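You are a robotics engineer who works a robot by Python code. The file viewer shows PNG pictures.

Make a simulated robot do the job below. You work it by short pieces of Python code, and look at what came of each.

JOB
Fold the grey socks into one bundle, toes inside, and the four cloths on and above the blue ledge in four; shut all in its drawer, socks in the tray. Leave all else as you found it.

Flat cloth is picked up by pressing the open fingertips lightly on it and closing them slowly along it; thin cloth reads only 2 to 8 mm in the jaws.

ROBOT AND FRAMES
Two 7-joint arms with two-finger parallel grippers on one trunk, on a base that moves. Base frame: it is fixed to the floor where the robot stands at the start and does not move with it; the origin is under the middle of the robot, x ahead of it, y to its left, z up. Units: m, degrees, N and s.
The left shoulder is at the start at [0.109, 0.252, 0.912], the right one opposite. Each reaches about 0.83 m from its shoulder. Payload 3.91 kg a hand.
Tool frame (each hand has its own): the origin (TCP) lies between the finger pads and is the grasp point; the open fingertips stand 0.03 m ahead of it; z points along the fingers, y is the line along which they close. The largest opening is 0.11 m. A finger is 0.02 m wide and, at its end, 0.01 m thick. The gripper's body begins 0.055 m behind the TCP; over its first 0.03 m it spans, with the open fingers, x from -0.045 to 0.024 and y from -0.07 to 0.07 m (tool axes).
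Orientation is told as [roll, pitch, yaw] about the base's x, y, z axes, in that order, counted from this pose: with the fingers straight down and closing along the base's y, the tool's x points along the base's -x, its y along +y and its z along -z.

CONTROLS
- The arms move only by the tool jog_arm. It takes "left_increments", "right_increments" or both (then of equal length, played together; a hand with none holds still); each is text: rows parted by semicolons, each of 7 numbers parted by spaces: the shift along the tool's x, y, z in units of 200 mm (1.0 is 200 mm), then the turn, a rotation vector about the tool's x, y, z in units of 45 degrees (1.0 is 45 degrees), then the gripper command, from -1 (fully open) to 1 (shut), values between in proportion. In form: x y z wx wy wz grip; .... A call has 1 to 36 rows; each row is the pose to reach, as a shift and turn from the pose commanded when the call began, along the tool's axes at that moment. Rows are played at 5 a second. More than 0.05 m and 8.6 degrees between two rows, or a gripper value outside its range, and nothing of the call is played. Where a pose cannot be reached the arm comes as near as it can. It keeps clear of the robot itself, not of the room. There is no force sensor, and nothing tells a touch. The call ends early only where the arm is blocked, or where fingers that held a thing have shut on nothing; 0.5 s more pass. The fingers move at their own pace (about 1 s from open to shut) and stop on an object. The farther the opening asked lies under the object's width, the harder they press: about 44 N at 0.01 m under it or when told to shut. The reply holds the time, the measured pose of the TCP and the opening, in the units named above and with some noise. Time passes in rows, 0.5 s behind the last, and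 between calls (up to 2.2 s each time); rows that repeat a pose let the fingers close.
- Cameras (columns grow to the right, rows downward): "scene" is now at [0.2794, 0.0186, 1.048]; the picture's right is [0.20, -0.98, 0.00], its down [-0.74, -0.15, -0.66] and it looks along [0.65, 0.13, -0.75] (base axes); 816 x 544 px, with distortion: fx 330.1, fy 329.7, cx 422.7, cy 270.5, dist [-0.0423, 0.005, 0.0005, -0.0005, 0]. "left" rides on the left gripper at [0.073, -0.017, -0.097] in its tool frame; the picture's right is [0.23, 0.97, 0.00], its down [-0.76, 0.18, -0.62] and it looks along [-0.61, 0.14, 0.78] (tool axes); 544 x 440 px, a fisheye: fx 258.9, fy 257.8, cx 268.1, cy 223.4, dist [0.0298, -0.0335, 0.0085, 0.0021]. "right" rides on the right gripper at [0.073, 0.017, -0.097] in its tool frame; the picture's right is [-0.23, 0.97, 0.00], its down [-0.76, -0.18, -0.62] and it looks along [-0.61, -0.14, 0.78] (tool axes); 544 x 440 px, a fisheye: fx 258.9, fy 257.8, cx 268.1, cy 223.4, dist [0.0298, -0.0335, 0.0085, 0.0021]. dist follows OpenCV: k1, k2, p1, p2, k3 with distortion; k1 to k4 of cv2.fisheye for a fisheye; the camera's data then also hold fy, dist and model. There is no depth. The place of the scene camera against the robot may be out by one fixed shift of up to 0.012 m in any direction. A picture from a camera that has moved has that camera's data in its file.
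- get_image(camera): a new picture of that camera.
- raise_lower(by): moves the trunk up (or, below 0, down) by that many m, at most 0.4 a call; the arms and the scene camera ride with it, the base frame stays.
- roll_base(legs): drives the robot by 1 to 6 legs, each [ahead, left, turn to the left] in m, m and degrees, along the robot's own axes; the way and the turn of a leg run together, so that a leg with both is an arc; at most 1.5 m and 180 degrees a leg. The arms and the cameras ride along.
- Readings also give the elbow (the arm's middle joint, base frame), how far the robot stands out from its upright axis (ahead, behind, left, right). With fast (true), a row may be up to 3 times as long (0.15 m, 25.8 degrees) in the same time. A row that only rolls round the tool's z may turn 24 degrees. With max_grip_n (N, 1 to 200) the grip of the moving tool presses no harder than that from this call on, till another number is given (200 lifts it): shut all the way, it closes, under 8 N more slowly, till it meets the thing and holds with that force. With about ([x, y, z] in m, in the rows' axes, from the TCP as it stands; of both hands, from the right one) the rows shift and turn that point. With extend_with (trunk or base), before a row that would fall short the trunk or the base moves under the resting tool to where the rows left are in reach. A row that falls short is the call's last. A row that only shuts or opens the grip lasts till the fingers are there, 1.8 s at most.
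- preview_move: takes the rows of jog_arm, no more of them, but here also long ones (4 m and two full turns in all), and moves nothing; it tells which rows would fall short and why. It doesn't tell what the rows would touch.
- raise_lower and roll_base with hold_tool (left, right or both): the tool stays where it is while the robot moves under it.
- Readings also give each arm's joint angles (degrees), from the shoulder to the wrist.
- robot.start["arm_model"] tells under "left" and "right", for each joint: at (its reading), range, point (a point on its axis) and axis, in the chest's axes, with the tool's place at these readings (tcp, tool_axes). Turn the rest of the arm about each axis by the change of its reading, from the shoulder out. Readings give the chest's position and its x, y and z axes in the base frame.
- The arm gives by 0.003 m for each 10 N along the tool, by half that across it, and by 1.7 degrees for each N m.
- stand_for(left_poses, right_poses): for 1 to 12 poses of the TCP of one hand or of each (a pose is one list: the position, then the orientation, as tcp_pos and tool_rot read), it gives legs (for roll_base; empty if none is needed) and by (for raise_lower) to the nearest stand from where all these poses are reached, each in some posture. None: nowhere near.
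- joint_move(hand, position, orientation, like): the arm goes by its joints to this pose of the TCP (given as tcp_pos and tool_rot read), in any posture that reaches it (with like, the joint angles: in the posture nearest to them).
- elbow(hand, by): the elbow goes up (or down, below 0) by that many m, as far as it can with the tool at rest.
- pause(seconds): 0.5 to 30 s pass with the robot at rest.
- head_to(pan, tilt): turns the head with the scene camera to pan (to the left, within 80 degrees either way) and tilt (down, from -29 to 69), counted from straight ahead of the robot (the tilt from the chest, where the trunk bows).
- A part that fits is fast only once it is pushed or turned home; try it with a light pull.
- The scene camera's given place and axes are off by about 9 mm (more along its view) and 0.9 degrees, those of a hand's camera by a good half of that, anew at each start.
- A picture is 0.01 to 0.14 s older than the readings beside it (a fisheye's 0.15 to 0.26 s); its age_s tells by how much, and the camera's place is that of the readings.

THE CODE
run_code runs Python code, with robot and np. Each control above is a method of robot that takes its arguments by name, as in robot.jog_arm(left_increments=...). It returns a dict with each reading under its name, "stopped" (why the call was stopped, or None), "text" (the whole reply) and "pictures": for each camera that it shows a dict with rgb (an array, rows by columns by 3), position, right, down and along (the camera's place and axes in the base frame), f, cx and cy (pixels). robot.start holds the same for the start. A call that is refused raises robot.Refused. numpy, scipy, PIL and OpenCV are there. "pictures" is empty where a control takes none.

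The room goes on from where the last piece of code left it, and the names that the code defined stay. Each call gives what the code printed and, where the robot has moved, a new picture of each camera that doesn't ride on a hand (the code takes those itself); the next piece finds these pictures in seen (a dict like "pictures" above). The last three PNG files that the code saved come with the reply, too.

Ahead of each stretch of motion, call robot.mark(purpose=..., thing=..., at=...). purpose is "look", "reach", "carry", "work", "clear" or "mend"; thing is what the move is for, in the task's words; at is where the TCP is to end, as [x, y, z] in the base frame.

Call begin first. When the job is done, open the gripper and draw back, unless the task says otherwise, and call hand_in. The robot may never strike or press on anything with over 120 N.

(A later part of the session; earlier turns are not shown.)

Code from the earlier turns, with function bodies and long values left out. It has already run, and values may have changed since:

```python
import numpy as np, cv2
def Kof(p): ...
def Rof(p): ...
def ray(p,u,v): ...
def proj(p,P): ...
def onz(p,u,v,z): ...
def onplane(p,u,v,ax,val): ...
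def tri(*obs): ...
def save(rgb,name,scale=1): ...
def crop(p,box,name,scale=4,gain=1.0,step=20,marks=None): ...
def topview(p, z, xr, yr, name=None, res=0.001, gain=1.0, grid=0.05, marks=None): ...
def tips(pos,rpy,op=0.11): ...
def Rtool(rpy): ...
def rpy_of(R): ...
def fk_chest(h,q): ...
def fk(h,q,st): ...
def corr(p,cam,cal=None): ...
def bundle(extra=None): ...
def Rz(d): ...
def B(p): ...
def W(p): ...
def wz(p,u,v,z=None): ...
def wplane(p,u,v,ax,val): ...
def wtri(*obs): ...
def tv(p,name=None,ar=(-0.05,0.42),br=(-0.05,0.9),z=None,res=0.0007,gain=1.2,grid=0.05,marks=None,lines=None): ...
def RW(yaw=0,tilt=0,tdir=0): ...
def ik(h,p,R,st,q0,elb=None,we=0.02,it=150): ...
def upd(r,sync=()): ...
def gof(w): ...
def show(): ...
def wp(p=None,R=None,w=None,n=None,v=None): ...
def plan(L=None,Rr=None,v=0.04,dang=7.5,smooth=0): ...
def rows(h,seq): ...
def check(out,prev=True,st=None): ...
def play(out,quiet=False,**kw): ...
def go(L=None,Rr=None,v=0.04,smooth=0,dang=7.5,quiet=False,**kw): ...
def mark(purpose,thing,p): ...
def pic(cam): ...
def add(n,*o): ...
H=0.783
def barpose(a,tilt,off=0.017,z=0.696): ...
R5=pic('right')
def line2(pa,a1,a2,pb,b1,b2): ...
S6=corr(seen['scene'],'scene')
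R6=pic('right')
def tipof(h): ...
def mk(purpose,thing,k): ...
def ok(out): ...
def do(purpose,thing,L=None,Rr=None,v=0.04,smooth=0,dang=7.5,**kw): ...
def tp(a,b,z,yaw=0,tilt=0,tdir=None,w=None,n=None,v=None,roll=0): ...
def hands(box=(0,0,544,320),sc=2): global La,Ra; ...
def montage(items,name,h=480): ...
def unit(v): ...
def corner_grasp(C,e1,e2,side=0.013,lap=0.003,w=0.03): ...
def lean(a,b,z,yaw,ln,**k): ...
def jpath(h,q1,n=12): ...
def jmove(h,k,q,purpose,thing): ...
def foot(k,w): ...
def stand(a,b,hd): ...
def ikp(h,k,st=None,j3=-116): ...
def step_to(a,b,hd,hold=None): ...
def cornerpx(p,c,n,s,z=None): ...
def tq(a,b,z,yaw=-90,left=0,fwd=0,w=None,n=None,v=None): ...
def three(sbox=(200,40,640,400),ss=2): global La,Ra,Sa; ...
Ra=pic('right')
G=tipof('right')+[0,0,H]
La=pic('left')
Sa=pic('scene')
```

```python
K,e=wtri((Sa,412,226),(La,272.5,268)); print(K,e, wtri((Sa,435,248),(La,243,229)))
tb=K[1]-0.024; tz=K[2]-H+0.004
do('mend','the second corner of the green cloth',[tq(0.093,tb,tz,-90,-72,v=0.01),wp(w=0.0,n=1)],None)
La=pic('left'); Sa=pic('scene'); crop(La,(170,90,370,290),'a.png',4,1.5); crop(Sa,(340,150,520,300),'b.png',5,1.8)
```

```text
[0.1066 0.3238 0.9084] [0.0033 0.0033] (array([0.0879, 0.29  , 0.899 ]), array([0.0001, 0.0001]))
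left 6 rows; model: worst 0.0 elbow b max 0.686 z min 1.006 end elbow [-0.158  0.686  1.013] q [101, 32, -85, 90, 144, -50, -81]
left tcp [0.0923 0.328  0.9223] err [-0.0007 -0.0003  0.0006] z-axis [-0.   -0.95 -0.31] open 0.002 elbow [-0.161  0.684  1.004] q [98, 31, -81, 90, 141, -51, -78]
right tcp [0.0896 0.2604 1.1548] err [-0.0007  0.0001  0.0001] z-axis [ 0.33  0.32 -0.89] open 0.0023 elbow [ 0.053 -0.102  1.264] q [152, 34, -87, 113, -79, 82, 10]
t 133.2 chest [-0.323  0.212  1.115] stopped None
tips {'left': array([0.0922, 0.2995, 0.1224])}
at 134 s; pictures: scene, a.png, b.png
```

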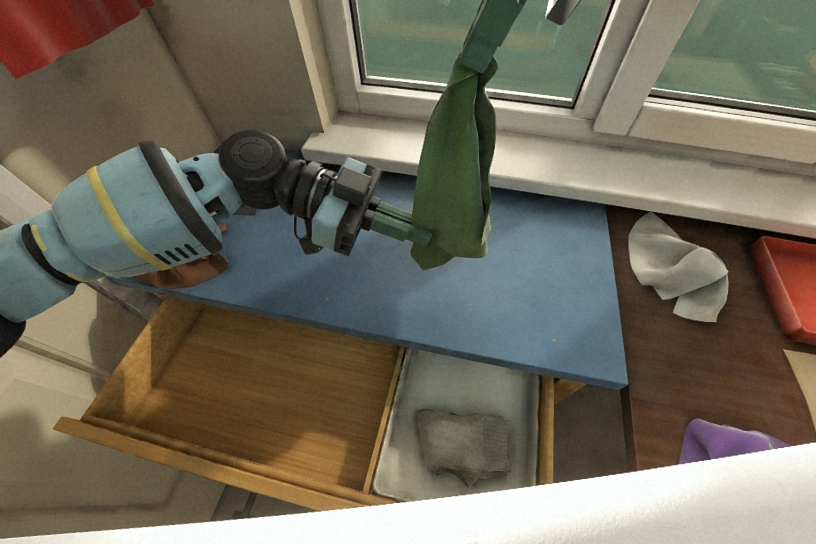

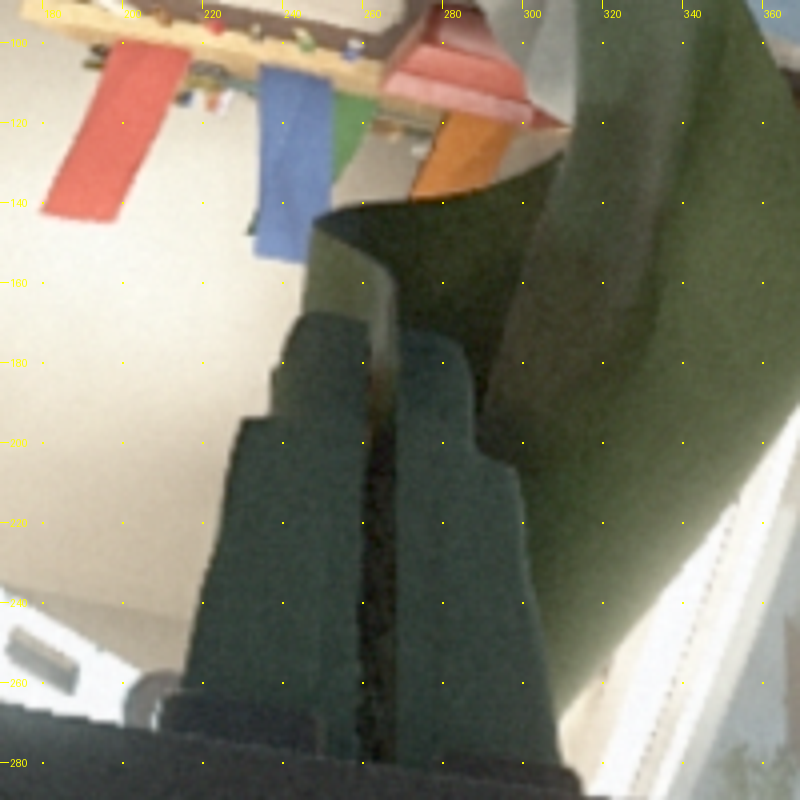

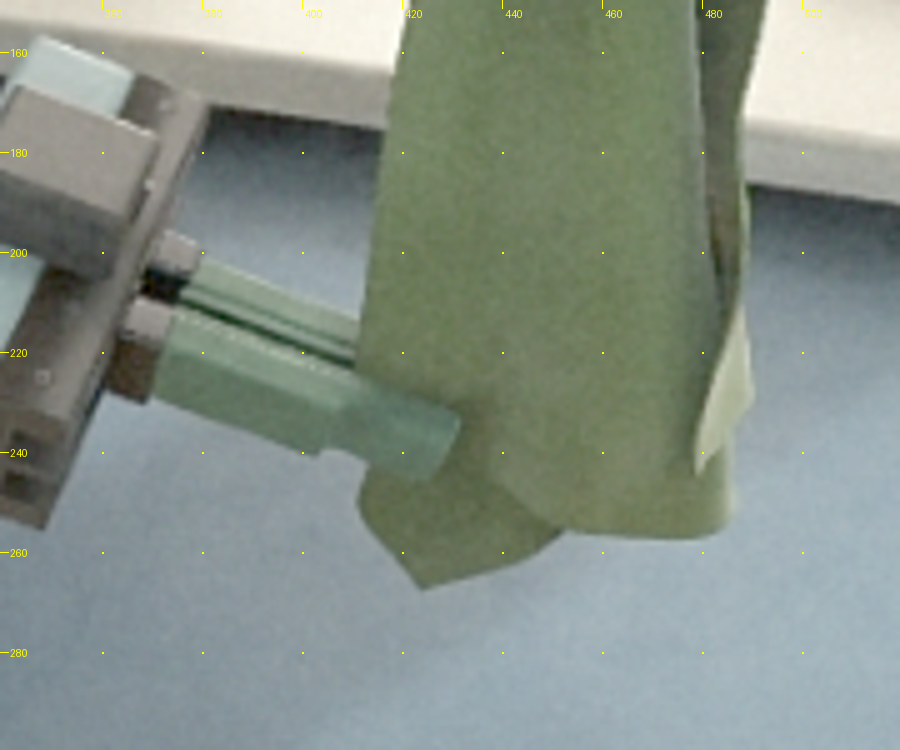

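```python
def seg(c,ang,d): 
    u=np.array([0,np.sin(np.radians(ang)),-np.cos(np.radians(ang))]); c=np.array(c); return c+u*d/2,c-u*d/2
L=[];Rr=[]
for c,ang,d,ll,lr,f in[((0.09,0.29,0.245),30,0.212,-58,18,(5,20)),((0.075,0.295,0.255),60,0.21,-36,14,(12,20)),((0.06,0.30,0.26),90,0.21,-12,10,(20,20))]:
    pl,pr=seg(c,ang,d); L.append(tq(*pl,-90,ll,f[0])); Rr.append(tq(*pr,-90,lr,f[1]))
do('work','the green cloth',L,Rr,v=0.025,smooth=1)
three((260,40,640,360),3)
```

```text
left 11 rows; model: worst 0.0 elbow b max 0.723 z min 1.024 end elbow [-0.197  0.696  1.247] q [150, 36, -100, 115, 104, -67, -29]
right 11 rows; model: worst 0.0 elbow b max -0.112 z min 1.242 end elbow [ 0.05  -0.143  1.242] q [150, 42, -92, 132, -83, 85, 18]
left tcp [0.0489 0.4099 1.0708] err [-0.001  -0.001   0.0002] z-axis [ 0.33 -0.19 -0.92] open 0.002 elbow [-0.196  0.696  1.247] q [150, 36, -100, 115, 104, -68, -28]
right tcp [0.0497 0.1908 1.0705] err [-0.0001  0.0007 -0.0003] z-axis [ 0.34  0.17 -0.93] open 0.0023 elbow [ 0.051 -0.142  1.241] q [150, 42, -92, 132, -83, 85, 18]
t 137.1 chest [-0.324  0.212  1.116] stopped None
tips {'left': array([0.059 , 0.4041, 0.2586]), 'right': array([0.0599, 0.1957, 0.2584])}
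at 137 s; pictures: scene, a.png, b.png, c.png
```

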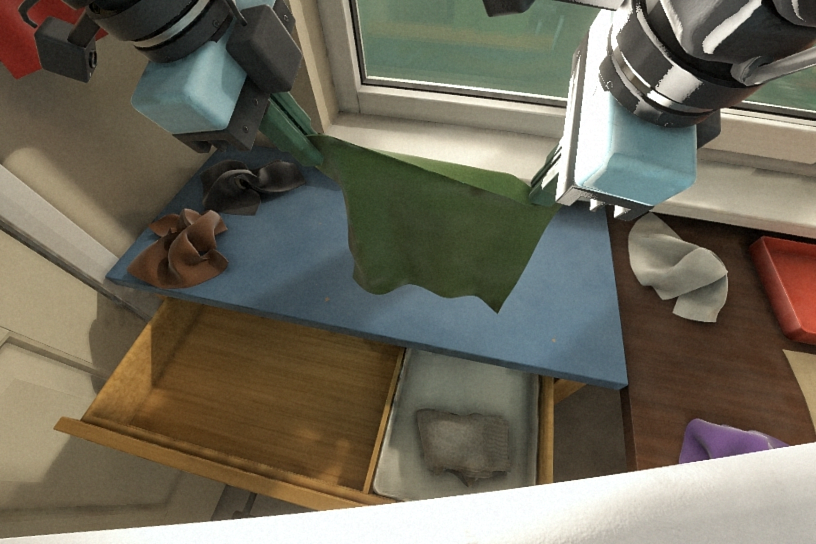

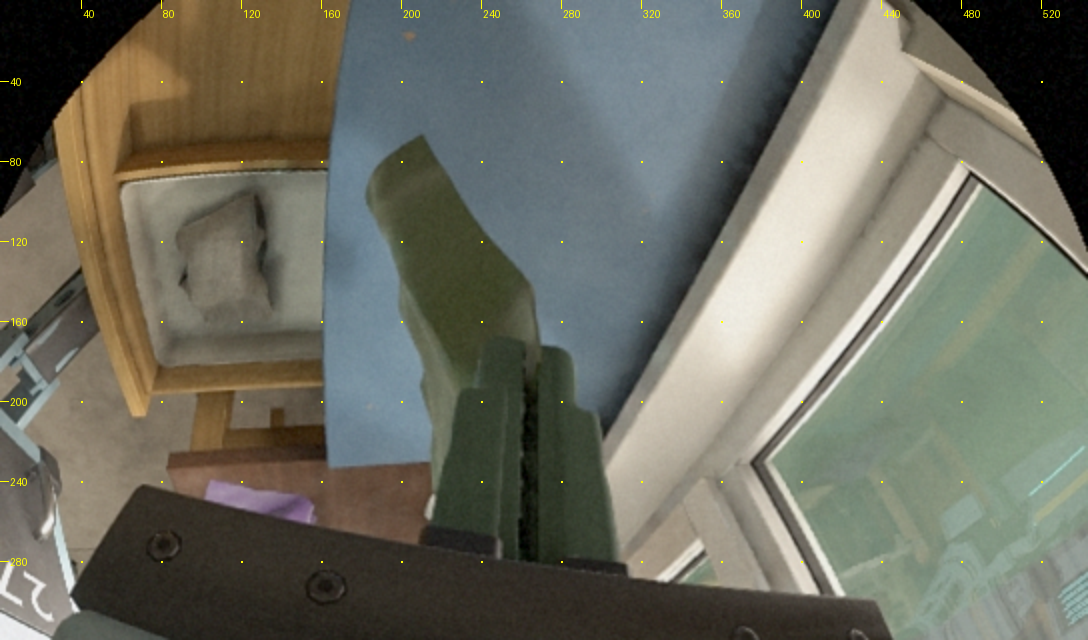

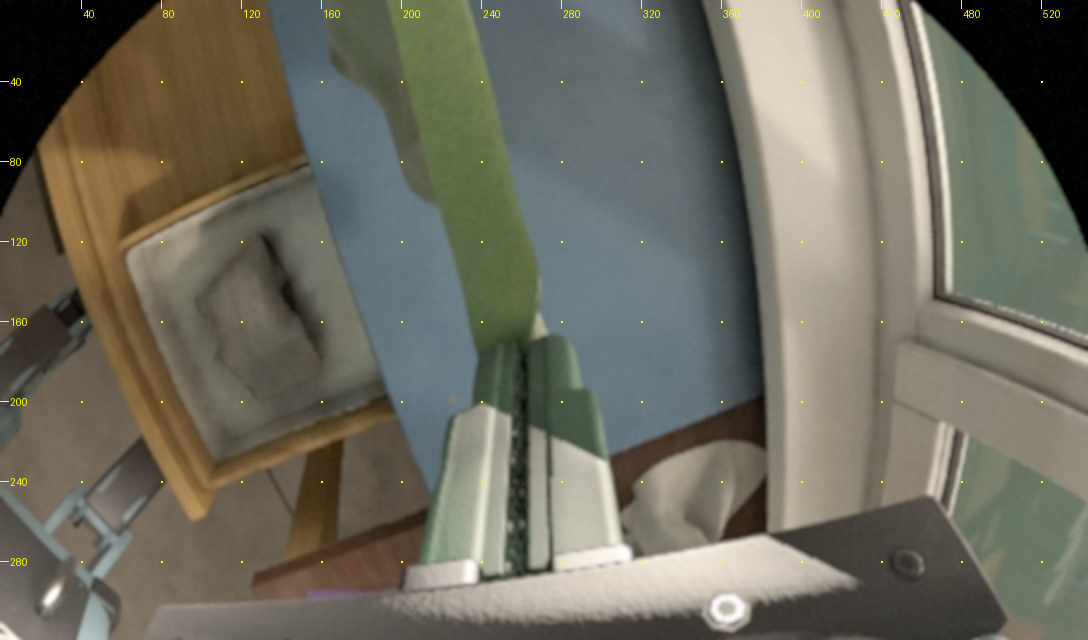

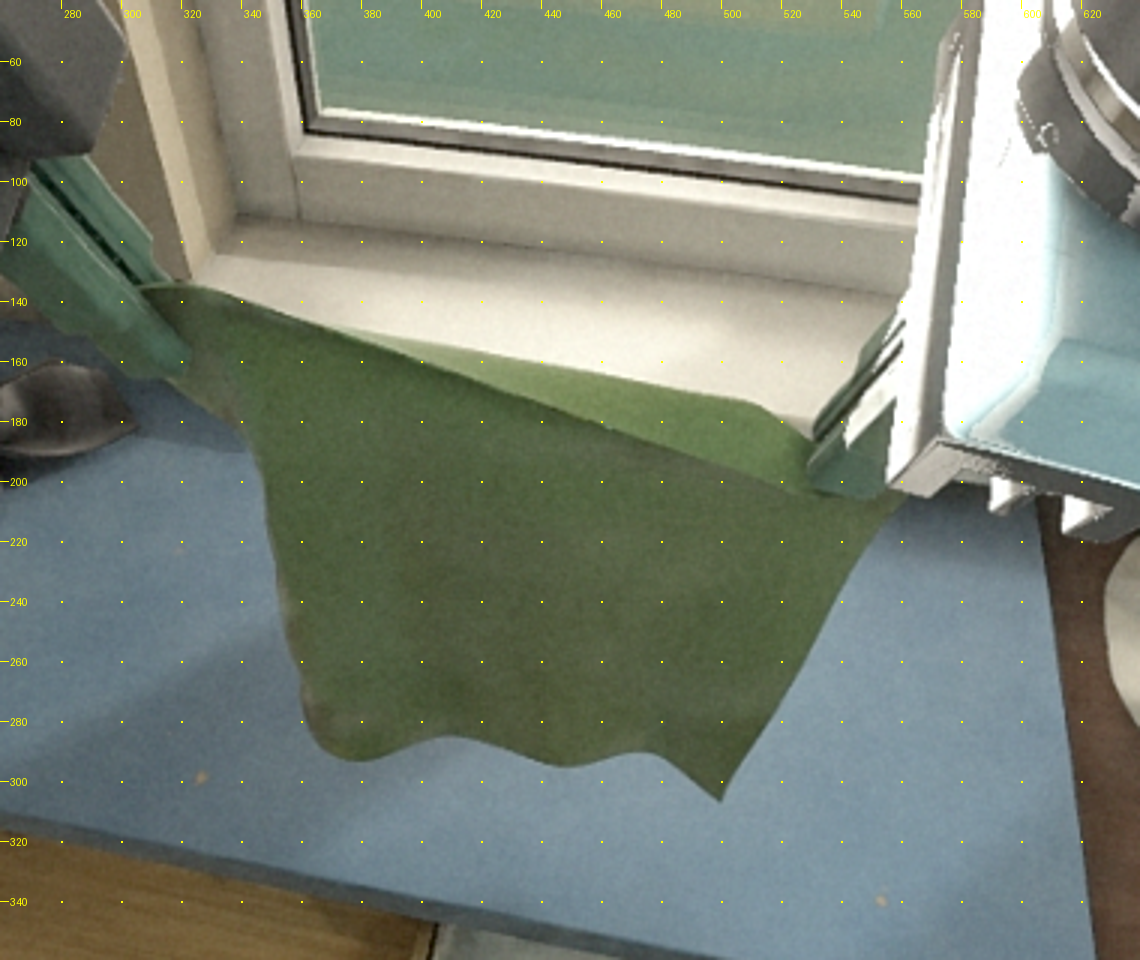

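```python
montage([(S6,(590,320,720,535),1.5),(R5,(40,30,200,230),1.5)],'a.png',860)
montage([(Sa,(590,195,750,400),1.5),(R6,(0,20,140,290),1.5)],'b.png',820)
```

```text
at 137 s; pictures: a.png, b.png
```

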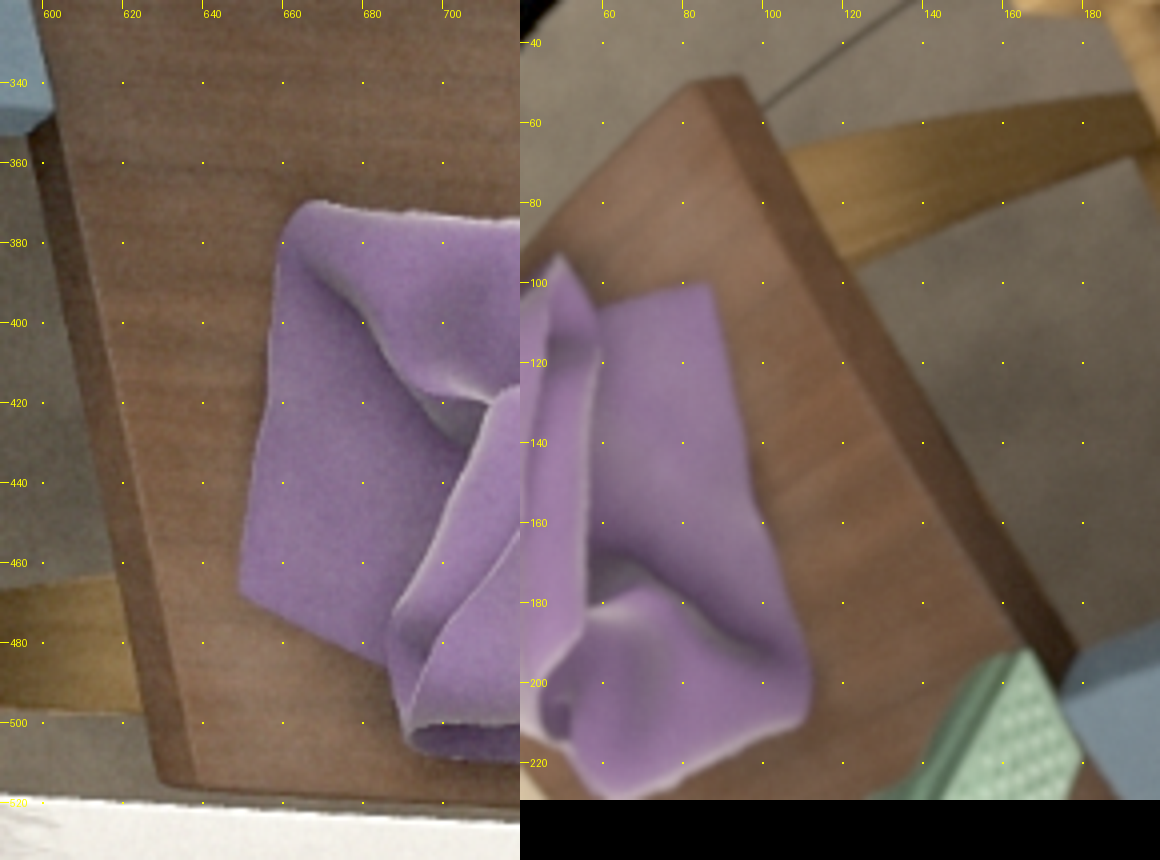

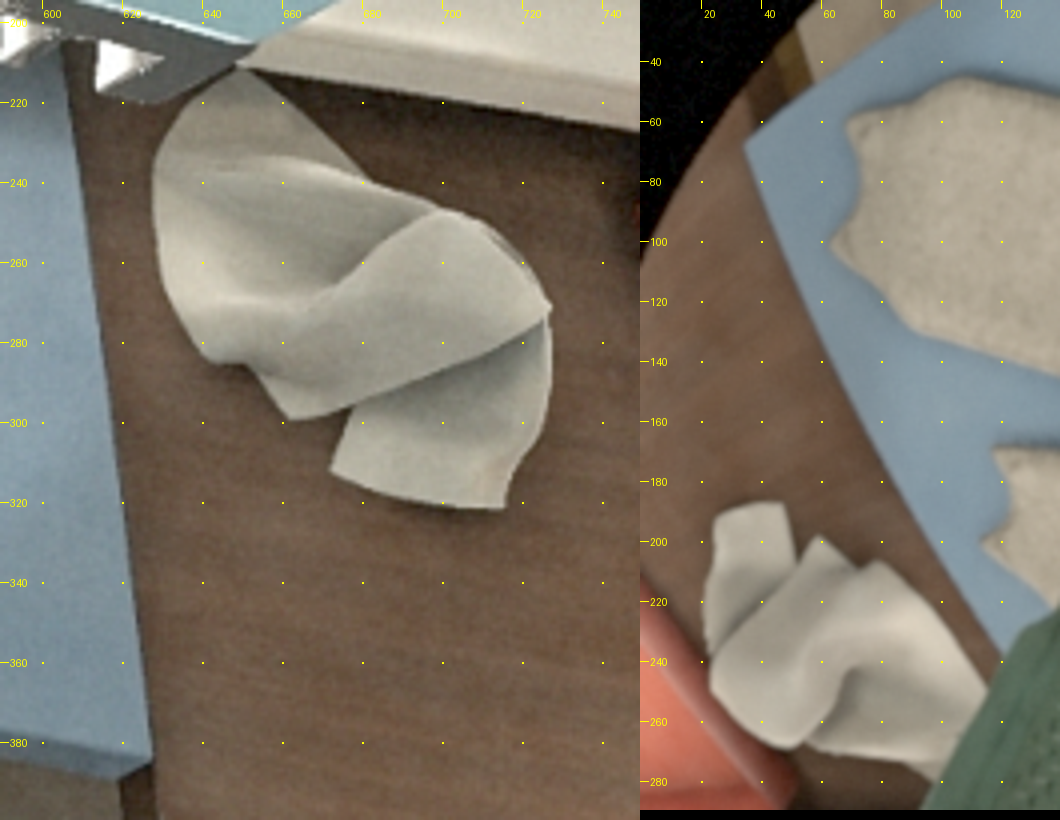

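```python
print('table corner top',wtri((S6,638,516),(R5,82.5,50)),' bottom',wtri((S6,630,514),(R5,95,48.5)))
print('purple corner',wtri((S6,649,468),(R5,87,100)))
print('white corners',wtri((Sa,671.5,312),(R6,47,187)),wtri((Sa,662,299),(R6,59,198)),wtri((Sa,642,285),(R6,79,206)),wtri((Sa,715.5,321),(R6,24.5,191.5)))
```

```text
table corner top (array([-0.205 , -0.0193,  0.7486]), array([0.0011, 0.0011]))  bottom (array([-0.2043, -0.0216,  0.7226]), array([0.0005, 0.0005]))
purple corner (array([-0.1512, -0.0474,  0.7483]), array([0.0008, 0.0008]))
white corners (array([ 0.146 , -0.1036,  0.7609]), array([0.0006, 0.0006])) (array([ 0.1695, -0.0928,  0.7602]), array([0.0008, 0.0008])) (array([ 0.193 , -0.0639,  0.7589]), array([0.0011, 0.0011])) (array([ 0.1371, -0.1673,  0.7639]), array([0.0038, 0.0038]))
at 137 s; pictures: none, as the robot has not moved
```

```python
for s in[(-0.385,0.15,8),(-0.385,0.15,4),(-0.375,0.16,8)]:
    st=stand(*s); print(s)
    for n,h,k in[('touchL','left',tq(0.16,0.2,0.22,-90,-15,10)),('backL','left',tq(0.0,0.2,0.06,-90,-15,10)),('backR','right',tq(0.0,-0.01,0.06,-90,10,10)),('endL','left',tq(0.15,0.2,0.01,-90,-12,-10)),
                 ('scoop','right',tq(0.1,-0.01,0,0,20,0)),('flip','right',tq(0.1,0.2,0.02,0,-10,0)),('pickL','left',tq(0.1,0.12,0,0)),
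                 ('brown','left',tp(0.06,0.67,0,0)),('dark','left',tp(0.19,0.665,0,-30)),('drawL','left',tp(-0.1,0.62,-0.12,0)),('drawL2','left',tp(-0.1,0.40,-0.12,0))]:
        print('   ',n,*ikp(h,k,st,-108))
```

```text
(-0.385, 0.15, 8)
    touchL [145, 14, -107, 86, 115, -64, -31] 0.0 [-0.058  0.504  1.242]
    backL [127, 22, -107, 124, 75, -60, 8] 0.0 [-0.048  0.553  1.137]
    backR [124, 64, -108, 142, -110, 71, 2] 0.022 [-0.071 -0.35   1.112]
    endL [118, 5, -108, 66, 112, -71, -43] 0.0 [-0.019  0.458  1.09 ]
    scoop [117, 60, -108, 115, -89, 55, -121] 0.0 [-0.053 -0.334  1.088]
    flip [122, 7, -108, 86, -87, 83, -93] 0.0 [ 0.053 -0.053  1.11 ]
    pickL [118, -6, -107, 75, 93, -73, 73] 0.0 [-0.016  0.393  1.09 ]
    brown [119, 66, -108, 90, 90, -72, 16] 0.0 [-0.229  0.722  1.097]
    dark [117, 40, -108, 50, 101, -74, -29] 0.0 [-0.107  0.639  1.084]
    drawL [97, 80, -108, 115, 66, -56, 35] 0.0 [-0.319  0.74   1.064]
    drawL2 [93, 51, -108, 128, 51, -72, 78] 0.0 [-0.181  0.676  0.994]
(-0.385, 0.15, 4)
    touchL [146, 20, -107, 91, 113, -65, -27] 0.0 [-0.044  0.514  1.241]
    backL [126, 27, -107, 128, 73, -62, 12] 0.0 [-0.032  0.554  1.134]
    backR [125, 58, -108, 142, -109, 69, 1] 0.0 [-0.077 -0.348  1.117]
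    endL [119, 12, -108, 72, 111, -69, -40] 0.0 [-0.003  0.471  1.093]
    scoop [117, 54, -108, 111, -88, 55, -122] 0.0 [-0.059 -0.331  1.089]
    flip [121, 1, -108, 81, -86, 83, -97] 0.0 [ 0.035 -0.05   1.109]
    pickL [118, 0, -107, 80, 92, -73, 77] 0.0 [0.003 0.399 1.092]
    brown [120, 73, -108, 94, 89, -72, 17] 0.0 [-0.229  0.725  1.097]
    dark [117, 48, -108, 57, 100, -73, -26] 0.0 [-0.106  0.654  1.088]
    drawL [94, 86, -108, 117, 65, -54, 36] 0.0 [-0.31   0.739  1.075]
    drawL2 [91, 56, -108, 131, 49, -72, 81] 0.0 [-0.168  0.678  0.998]
(-0.375, 0.16, 8)
    touchL [146, 13, -107, 88, 115, -64, -29] 0.0 [-0.049  0.51   1.245]
    backL [127, 20, -107, 125, 74, -61, 11] 0.0 [-0.034  0.553  1.138]
    backR [124, 68, -108, 142, -111, 71, 1] 0.037 [-0.075 -0.351  1.109]
    endL [118, 5, -108, 68, 112, -70, -41] 0.0 [-0.009  0.467  1.091]
    scoop [116, 63, -108, 117, -90, 55, -121] 0.0 [-0.054 -0.334  1.088]
    flip [122, 9, -108, 90, -88, 82, -91] 0.0 [ 0.064 -0.054  1.111]
    pickL [118, -7, -107, 76, 93, -73, 75] 0.0 [-0.006  0.396  1.09 ]
    brown [119, 67, -108, 94, 89, -72, 19] 0.0 [-0.227  0.735  1.097]
    dark [117, 43, -108, 57, 100, -73, -25] 0.0 [-0.107  0.659  1.088]
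    drawL [96, 81, -108, 118, 64, -56, 38] 0.0 [-0.313  0.751  1.064]
    drawL2 [92, 50, -108, 130, 50, -74, 81] 0.0 [-0.169  0.682  0.988]
at 137 s; pictures: none, as the robot has not moved
```

```python
robot.mark(purpose='carry',thing='the green cloth',at=[float(x) for x in B([0.23,0.2,H+0.27])])
step_to(-0.385,0.15,5)
r=robot.head_to(pan=-6,tilt=54); upd(r)
print(tipof('left'),tipof('right'))
do('carry','the green cloth',[tq(0.235,0.200,0.235,-90,-14,15)],[tq(0.235,-0.007,0.222,-90,10,15)],v=0.025)
three((300,60,680,380),3)
```

```text
left tcp [0.0703 0.29   1.0702] err [0. 0. 0.] z-axis [ 0.29 -0.25 -0.92] open 0.002 elbow [-0.117  0.617  1.247] q [150, 36, -100, 115, 104, -68, -28]
right tcp [0.0296 0.0762 1.0708] err [0. 0. 0.] z-axis [ 0.36  0.1  -0.93] open 0.0023 elbow [-0.031 -0.251  1.242] q [150, 42, -92, 132, -83, 85, 18]
t 141.9 chest [-0.333  0.166  1.116] stopped stopped in leg 1: the robot was blocked (the scanner: something stands in the base's way); the commanded pose is now the measured one
robot [-0.3843  0.1625  0.    ] 6.845833790337997 []
[0.079  0.2824 0.258 ] [0.0404 0.0791 0.2586]
left 9 rows; model: worst 0.0 elbow b max 0.604 z min 1.213 end elbow [-0.035  0.473  1.213] q [139, 8, -101, 68, 108, -70, -38]
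right 9 rows; model: worst 0.0 elbow b max -0.262 z min 1.178 end elbow [-0.022 -0.275  1.178] q [137, 47, -96, 95, -84, 79, -35]
left tcp [0.2269 0.2051 1.0451] err [-0.0006 -0.0019 -0.0011] z-axis [ 0.25 -0.24 -0.94] open 0.002 elbow [-0.034  0.473  1.212] q [139, 8, -101, 68, 108, -70, -38]
right tcp [ 0.2272 -0.0117  1.0329] err [-0.0001  0.0003 -0.0007] z-axis [ 0.26  0.17 -0.95] open 0.0023 elbow [-0.022 -0.276  1.177] q [136, 47, -96, 95, -84, 79, -35]
t 145.2 chest [-0.333  0.166  1.116] stopped None
tips {'left': array([0.2343, 0.198 , 0.232 ]), 'right': array([ 0.2349, -0.0066,  0.22  ])}
at 146 s; pictures: scene, a.png, b.png, c.png
```

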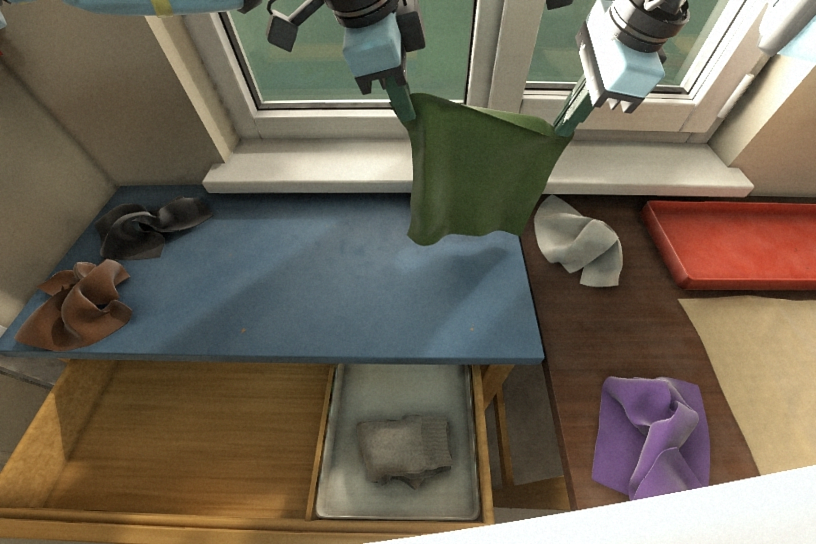

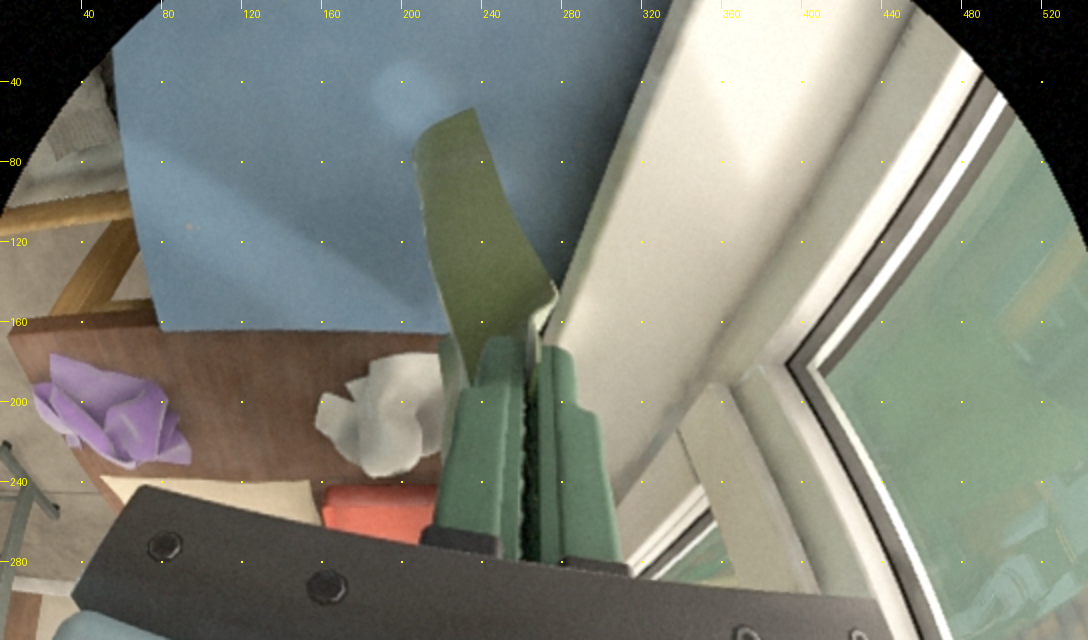

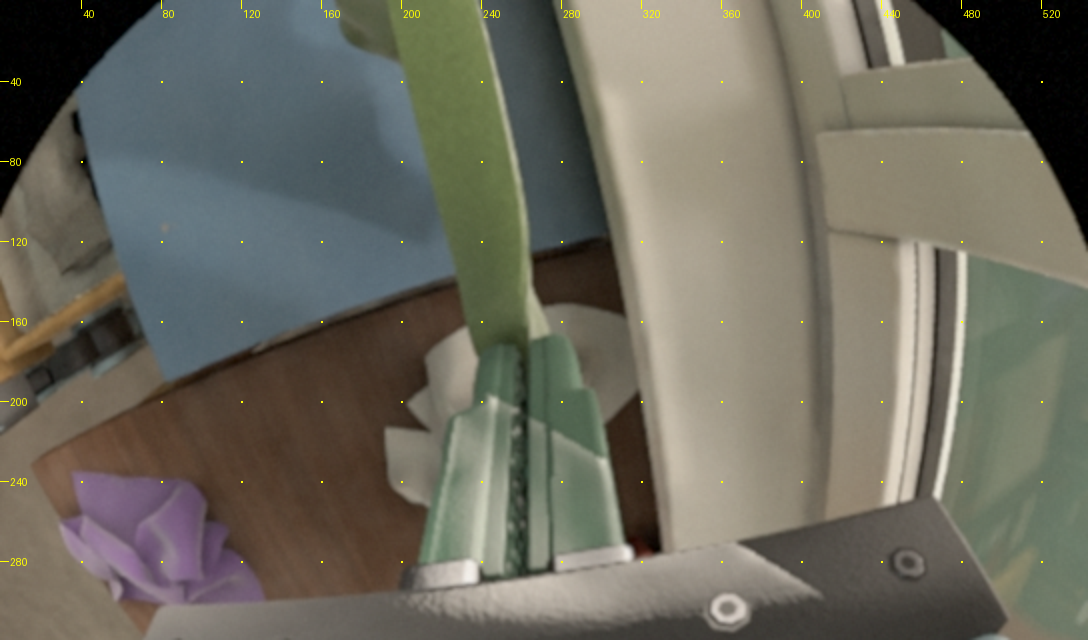

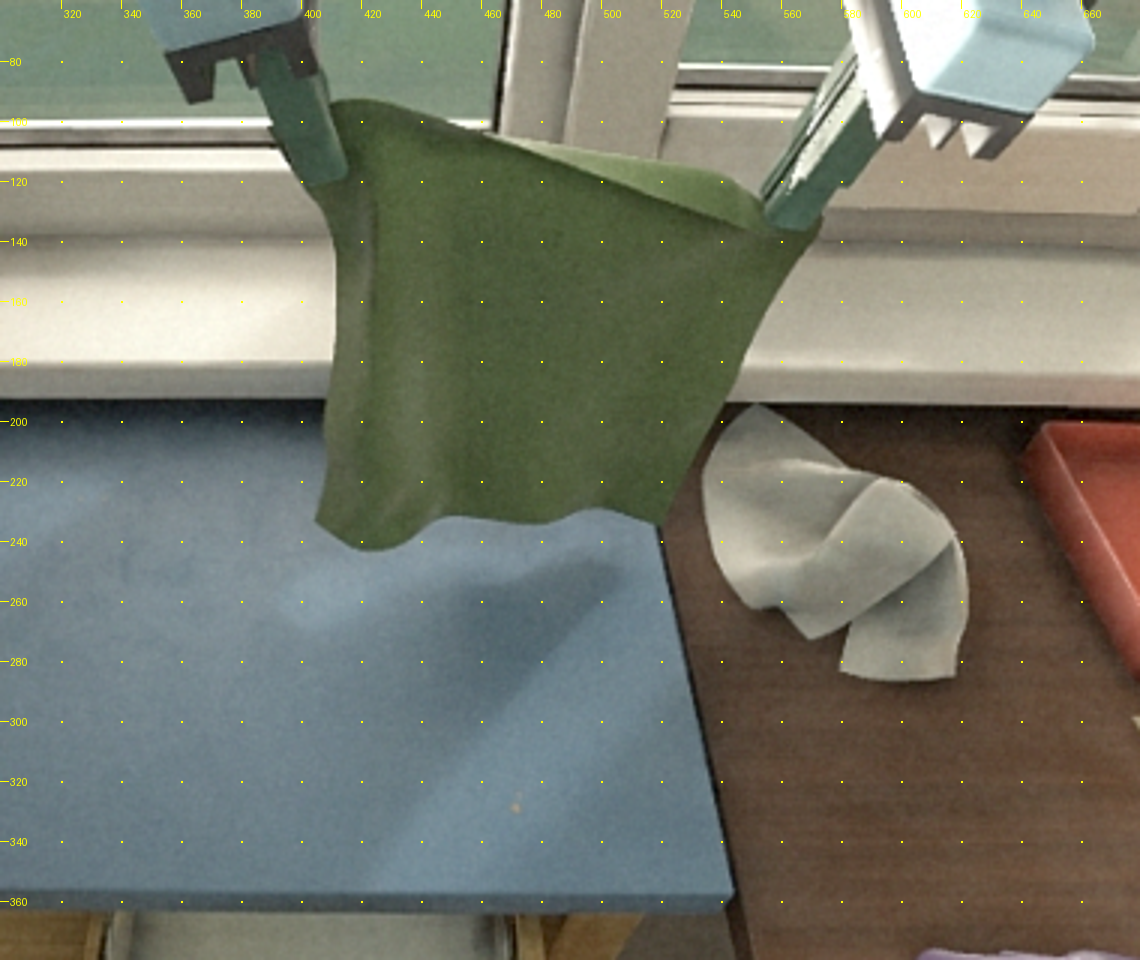

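```python
print('left bottom',wtri((Sa,405,233),(La,235,53.5)))
print('wave',wtri((Sa,423,243),(La,206.5,75)))
for a in(0.23,0.245,0.26): print(a,wplane(Sa,521,235,0,a),wplane(Sa,475,234,0,a),wplane(Sa,573,134,0,a))
```

```text
left bottom (array([0.2386, 0.205 , 0.7897]), array([0.0041, 0.0041]))
wave (array([0.2086, 0.1727, 0.7957]), array([0.0029, 0.0029]))
0.23 [ 0.23   -0.0049  0.7919] [0.23   0.0801 0.794 ] [ 0.23   -0.0266  0.9962]
0.245 [ 0.245  -0.0116  0.7752] [0.245  0.0766 0.7773] [ 0.245  -0.0341  0.987 ]
0.26 [ 0.26   -0.0183  0.7585] [0.26   0.073  0.7607] [ 0.26   -0.0416  0.9778]
at 146 s; pictures: none, as the robot has not moved
```

```python
bl,br=0.190,-0.014
path=[(0.21,0.215,15),(0.16,0.172,15),(0.10,0.122,10),(0.04,0.08,2),(0.015,0.07,-2)]
do('work','the green cloth',[tq(a,bl,z,-90,-12,f) for a,z,f in path],[tq(a,br,z-0.008,-90,10,f) for a,z,f in path],v=0.02,smooth=1)
three((330,160,680,420),3)
```

```text
left 16 rows; model: worst 0.0 elbow b max 0.52 z min 1.172 end elbow [-0.035  0.52   1.172] q [133, 16, -111, 111, 100, -58, -7]
right 16 rows; model: worst 0.0 elbow b max -0.285 z min 1.116 end elbow [-0.073 -0.34   1.116] q [125, 63, -106, 133, -91, 71, -14]
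left tcp [0.0158 0.1964 0.8824] err [-0.0002  0.0002  0.0001] z-axis [-0.03 -0.21 -0.98] open 0.002 elbow [-0.035  0.521  1.173] q [134, 16, -111, 111, 101, -58, -7]
right tcp [ 0.0156 -0.0194  0.8743] err [-0.0005 -0.0002 -0.0002] z-axis [-0.03  0.17 -0.98] open 0.0023 elbow [-0.074 -0.341  1.114] q [125, 63, -106, 133, -91, 71, -14]
t 151.6 chest [-0.332  0.166  1.113] stopped None
tips {'left': array([0.0148, 0.1902, 0.0684]), 'right': array([ 0.0147, -0.0142,  0.0604])}
at 152 s; pictures: scene, a.png, b.png, c.png
```

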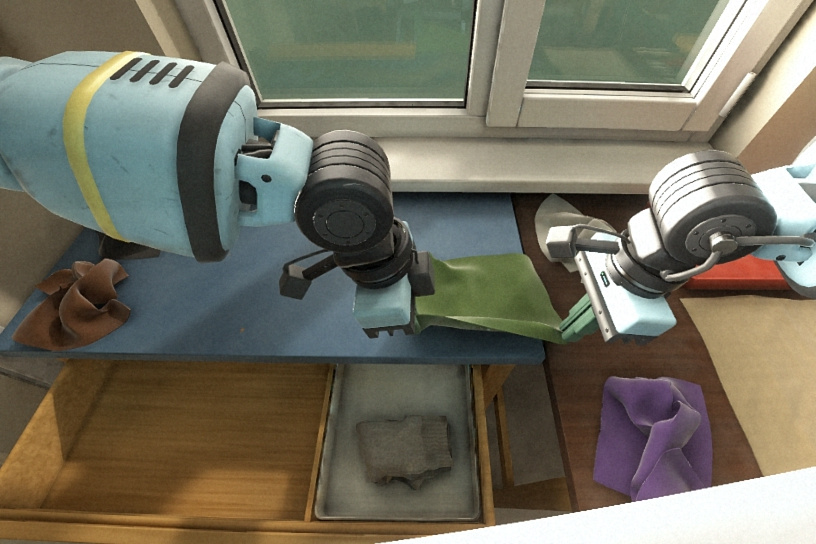

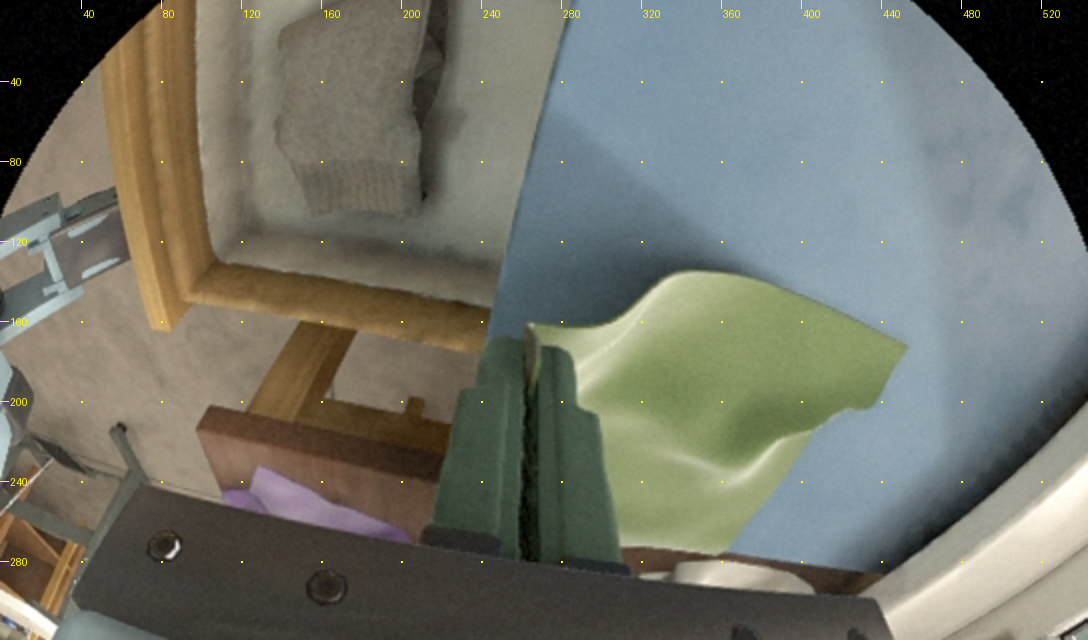

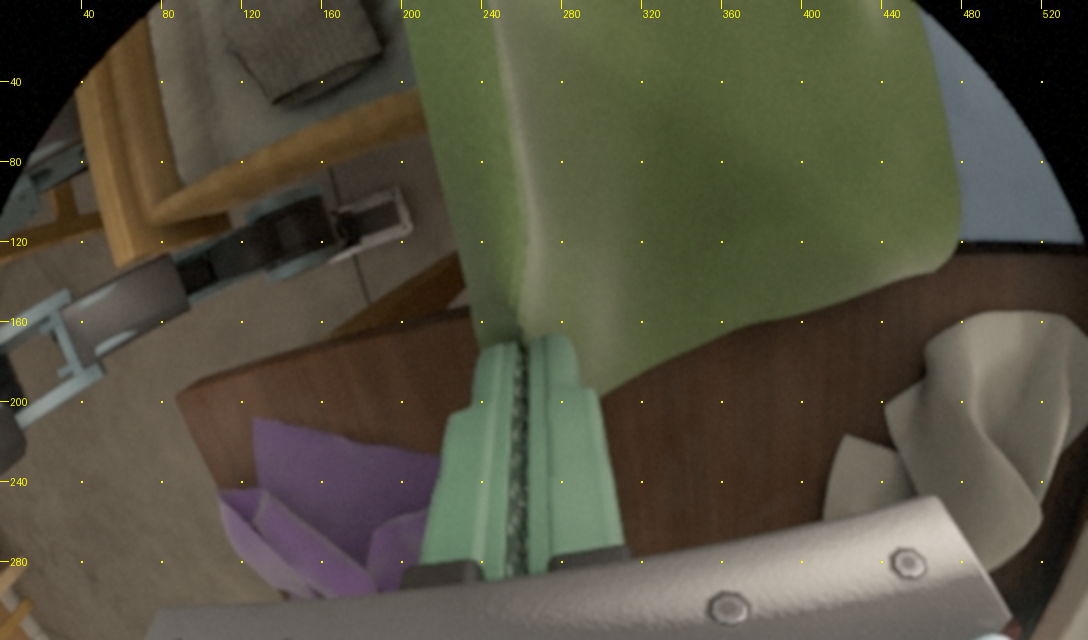

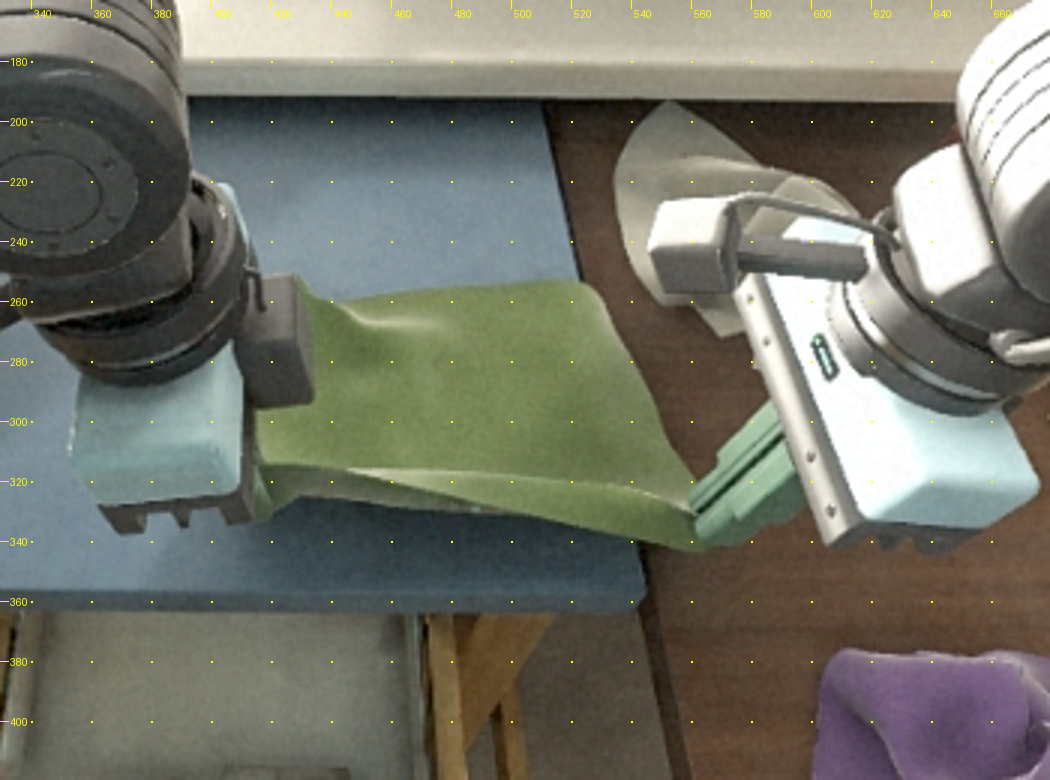

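```python
print('left far',wz(La,452.5,172,H+0.002),'left edge',[wz(La,*uv,H+0.002) for uv in[(400,148),(360,136)]])
print('far edge L cam',[wz(La,*uv,H+0.002) for uv in[(437,202),(408,213),(385,243),(362,276)]])
print('far edge scene',[wz(Sa,*uv,H+0.002) for uv in[(430,253),(442,260),(480,255),(520,253),(530,258)]])
print('right',wtri((Sa,530,258),(Ra,468,134)),wtri((Sa,522,253.5),(Ra,479,115)),[wz(Ra,*uv,H-0.003) for uv in[(430,143),(380,160)]])
tv(Sa,'a.png',ar=(-0.02,0.28),br=(-0.08,0.3),res=0.0004,grid=0.02); tv(La,'b.png',ar=(-0.02,0.28),br=(-0.08,0.3),res=0.0004,grid=0.02); crop(Ra,(380,0,544,190),'c.png',5,1.4)
```

```text
left far [0.1841 0.2051 0.785 ] left edge [array([0.1192, 0.206 , 0.785 ]), array([0.0824, 0.2036, 0.785 ])]
far edge L cam [array([0.1947, 0.1666, 0.785 ]), array([0.1728, 0.1413, 0.785 ]), array([0.1776, 0.0877, 0.785 ]), array([0.1912, 0.0084, 0.785 ])]
far edge scene [array([0.1906, 0.1629, 0.785 ]), array([0.1751, 0.1422, 0.785 ]), array([0.1865, 0.0749, 0.785 ]), array([0.1914, 0.0031, 0.785 ]), array([ 0.1803, -0.0127,  0.785 ])]
right (array([ 0.194 , -0.0195,  0.7691]), array([0.001, 0.001])) (array([0.1854, 0.0027, 0.7947]), array([0.0022, 0.0022])) [array([ 0.1455, -0.0223,  0.78  ]), array([ 0.0991, -0.0316,  0.78  ])]
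at 152 s; pictures: a.png, b.png, c.png
```

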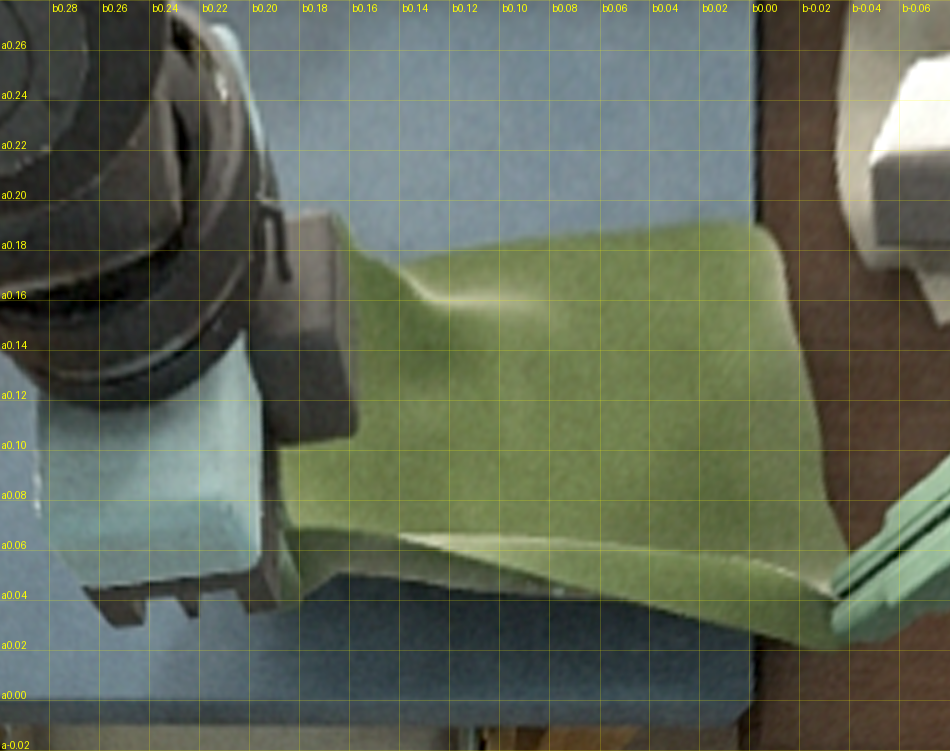

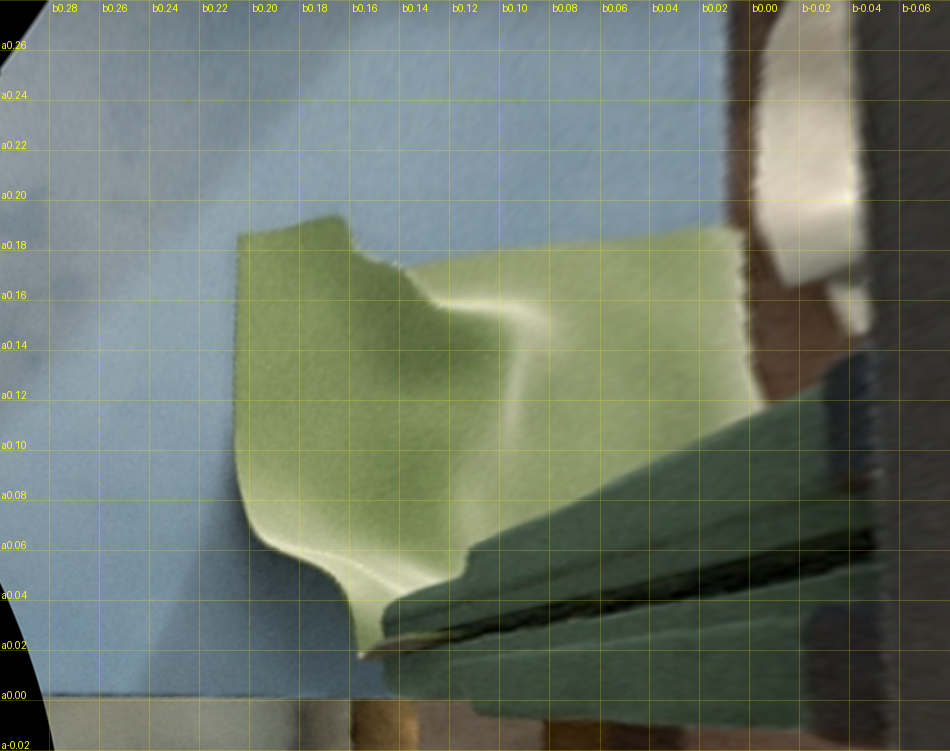

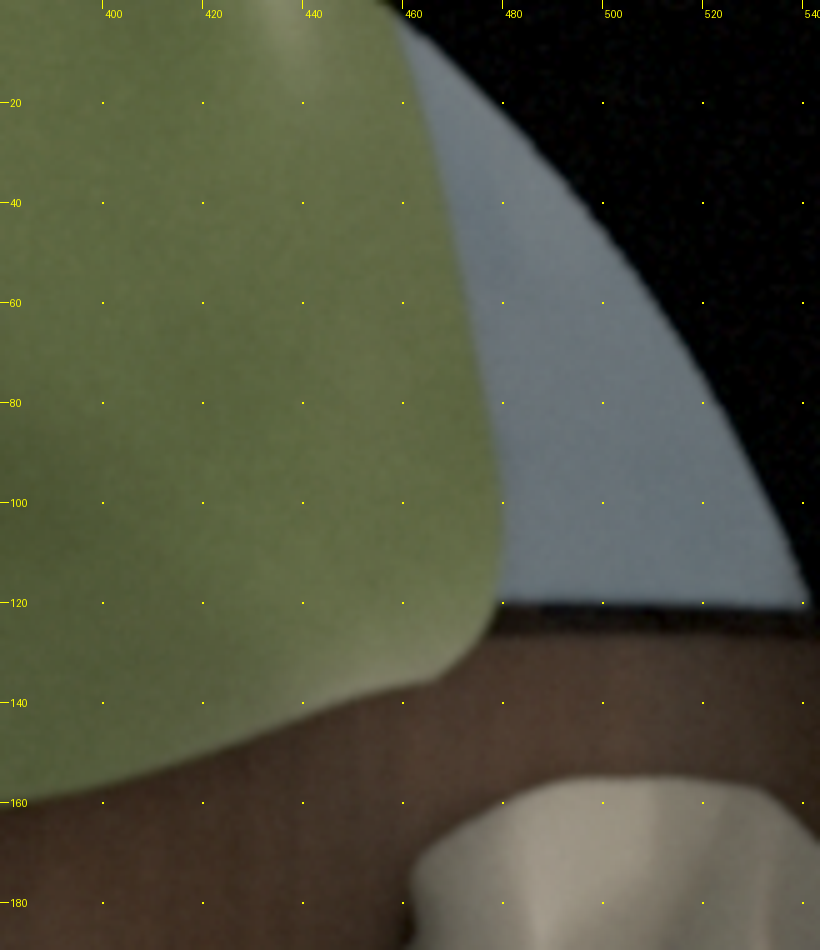

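```python
path=[(0.05,0.085,-4),(0.10,0.07,-8),(0.14,0.04,-11),(0.158,0.012,-12)]
do('work','the green cloth',[tq(a,0.192,z,-90,-10,f) for a,z,f in path],[tq(a-0.002,-0.010,z+0.004,-90,8,f) for a,z,f in path],v=0.018,smooth=1)
three((330,160,680,420),3)
```

```text
left 12 rows; model: worst 0.0 elbow b max 0.517 z min 1.088 end elbow [-0.012  0.435  1.088] q [119, 1, -109, 58, 115, -75, -45]
right 12 rows; model: worst 0.0 elbow b max -0.259 z min 1.092 end elbow [-0.001 -0.259  1.092] q [119, 44, -104, 90, -76, 76, -41]
left tcp [0.1632 0.1975 0.825 ] err [-0.001   0.0004  0.0011] z-axis [-0.2  -0.17 -0.96] open 0.002 elbow [-0.013  0.438  1.086] q [118, 1, -107, 59, 113, -75, -44]
right tcp [ 0.1615 -0.0136  0.828 ] err [-0.0007  0.0005 -0.0001] z-axis [-0.21  0.14 -0.97] open 0.002 elbow [-0.001 -0.258  1.093] q [118, 44, -105, 90, -76, 76, -41]
t 154.5 chest [-0.333  0.166  1.115] stopped None
tips {'left': array([0.1571, 0.1923, 0.0117]), 'right': array([ 0.1553, -0.0095,  0.0148])}
at 154 s; pictures: scene, a.png, b.png, c.png
```

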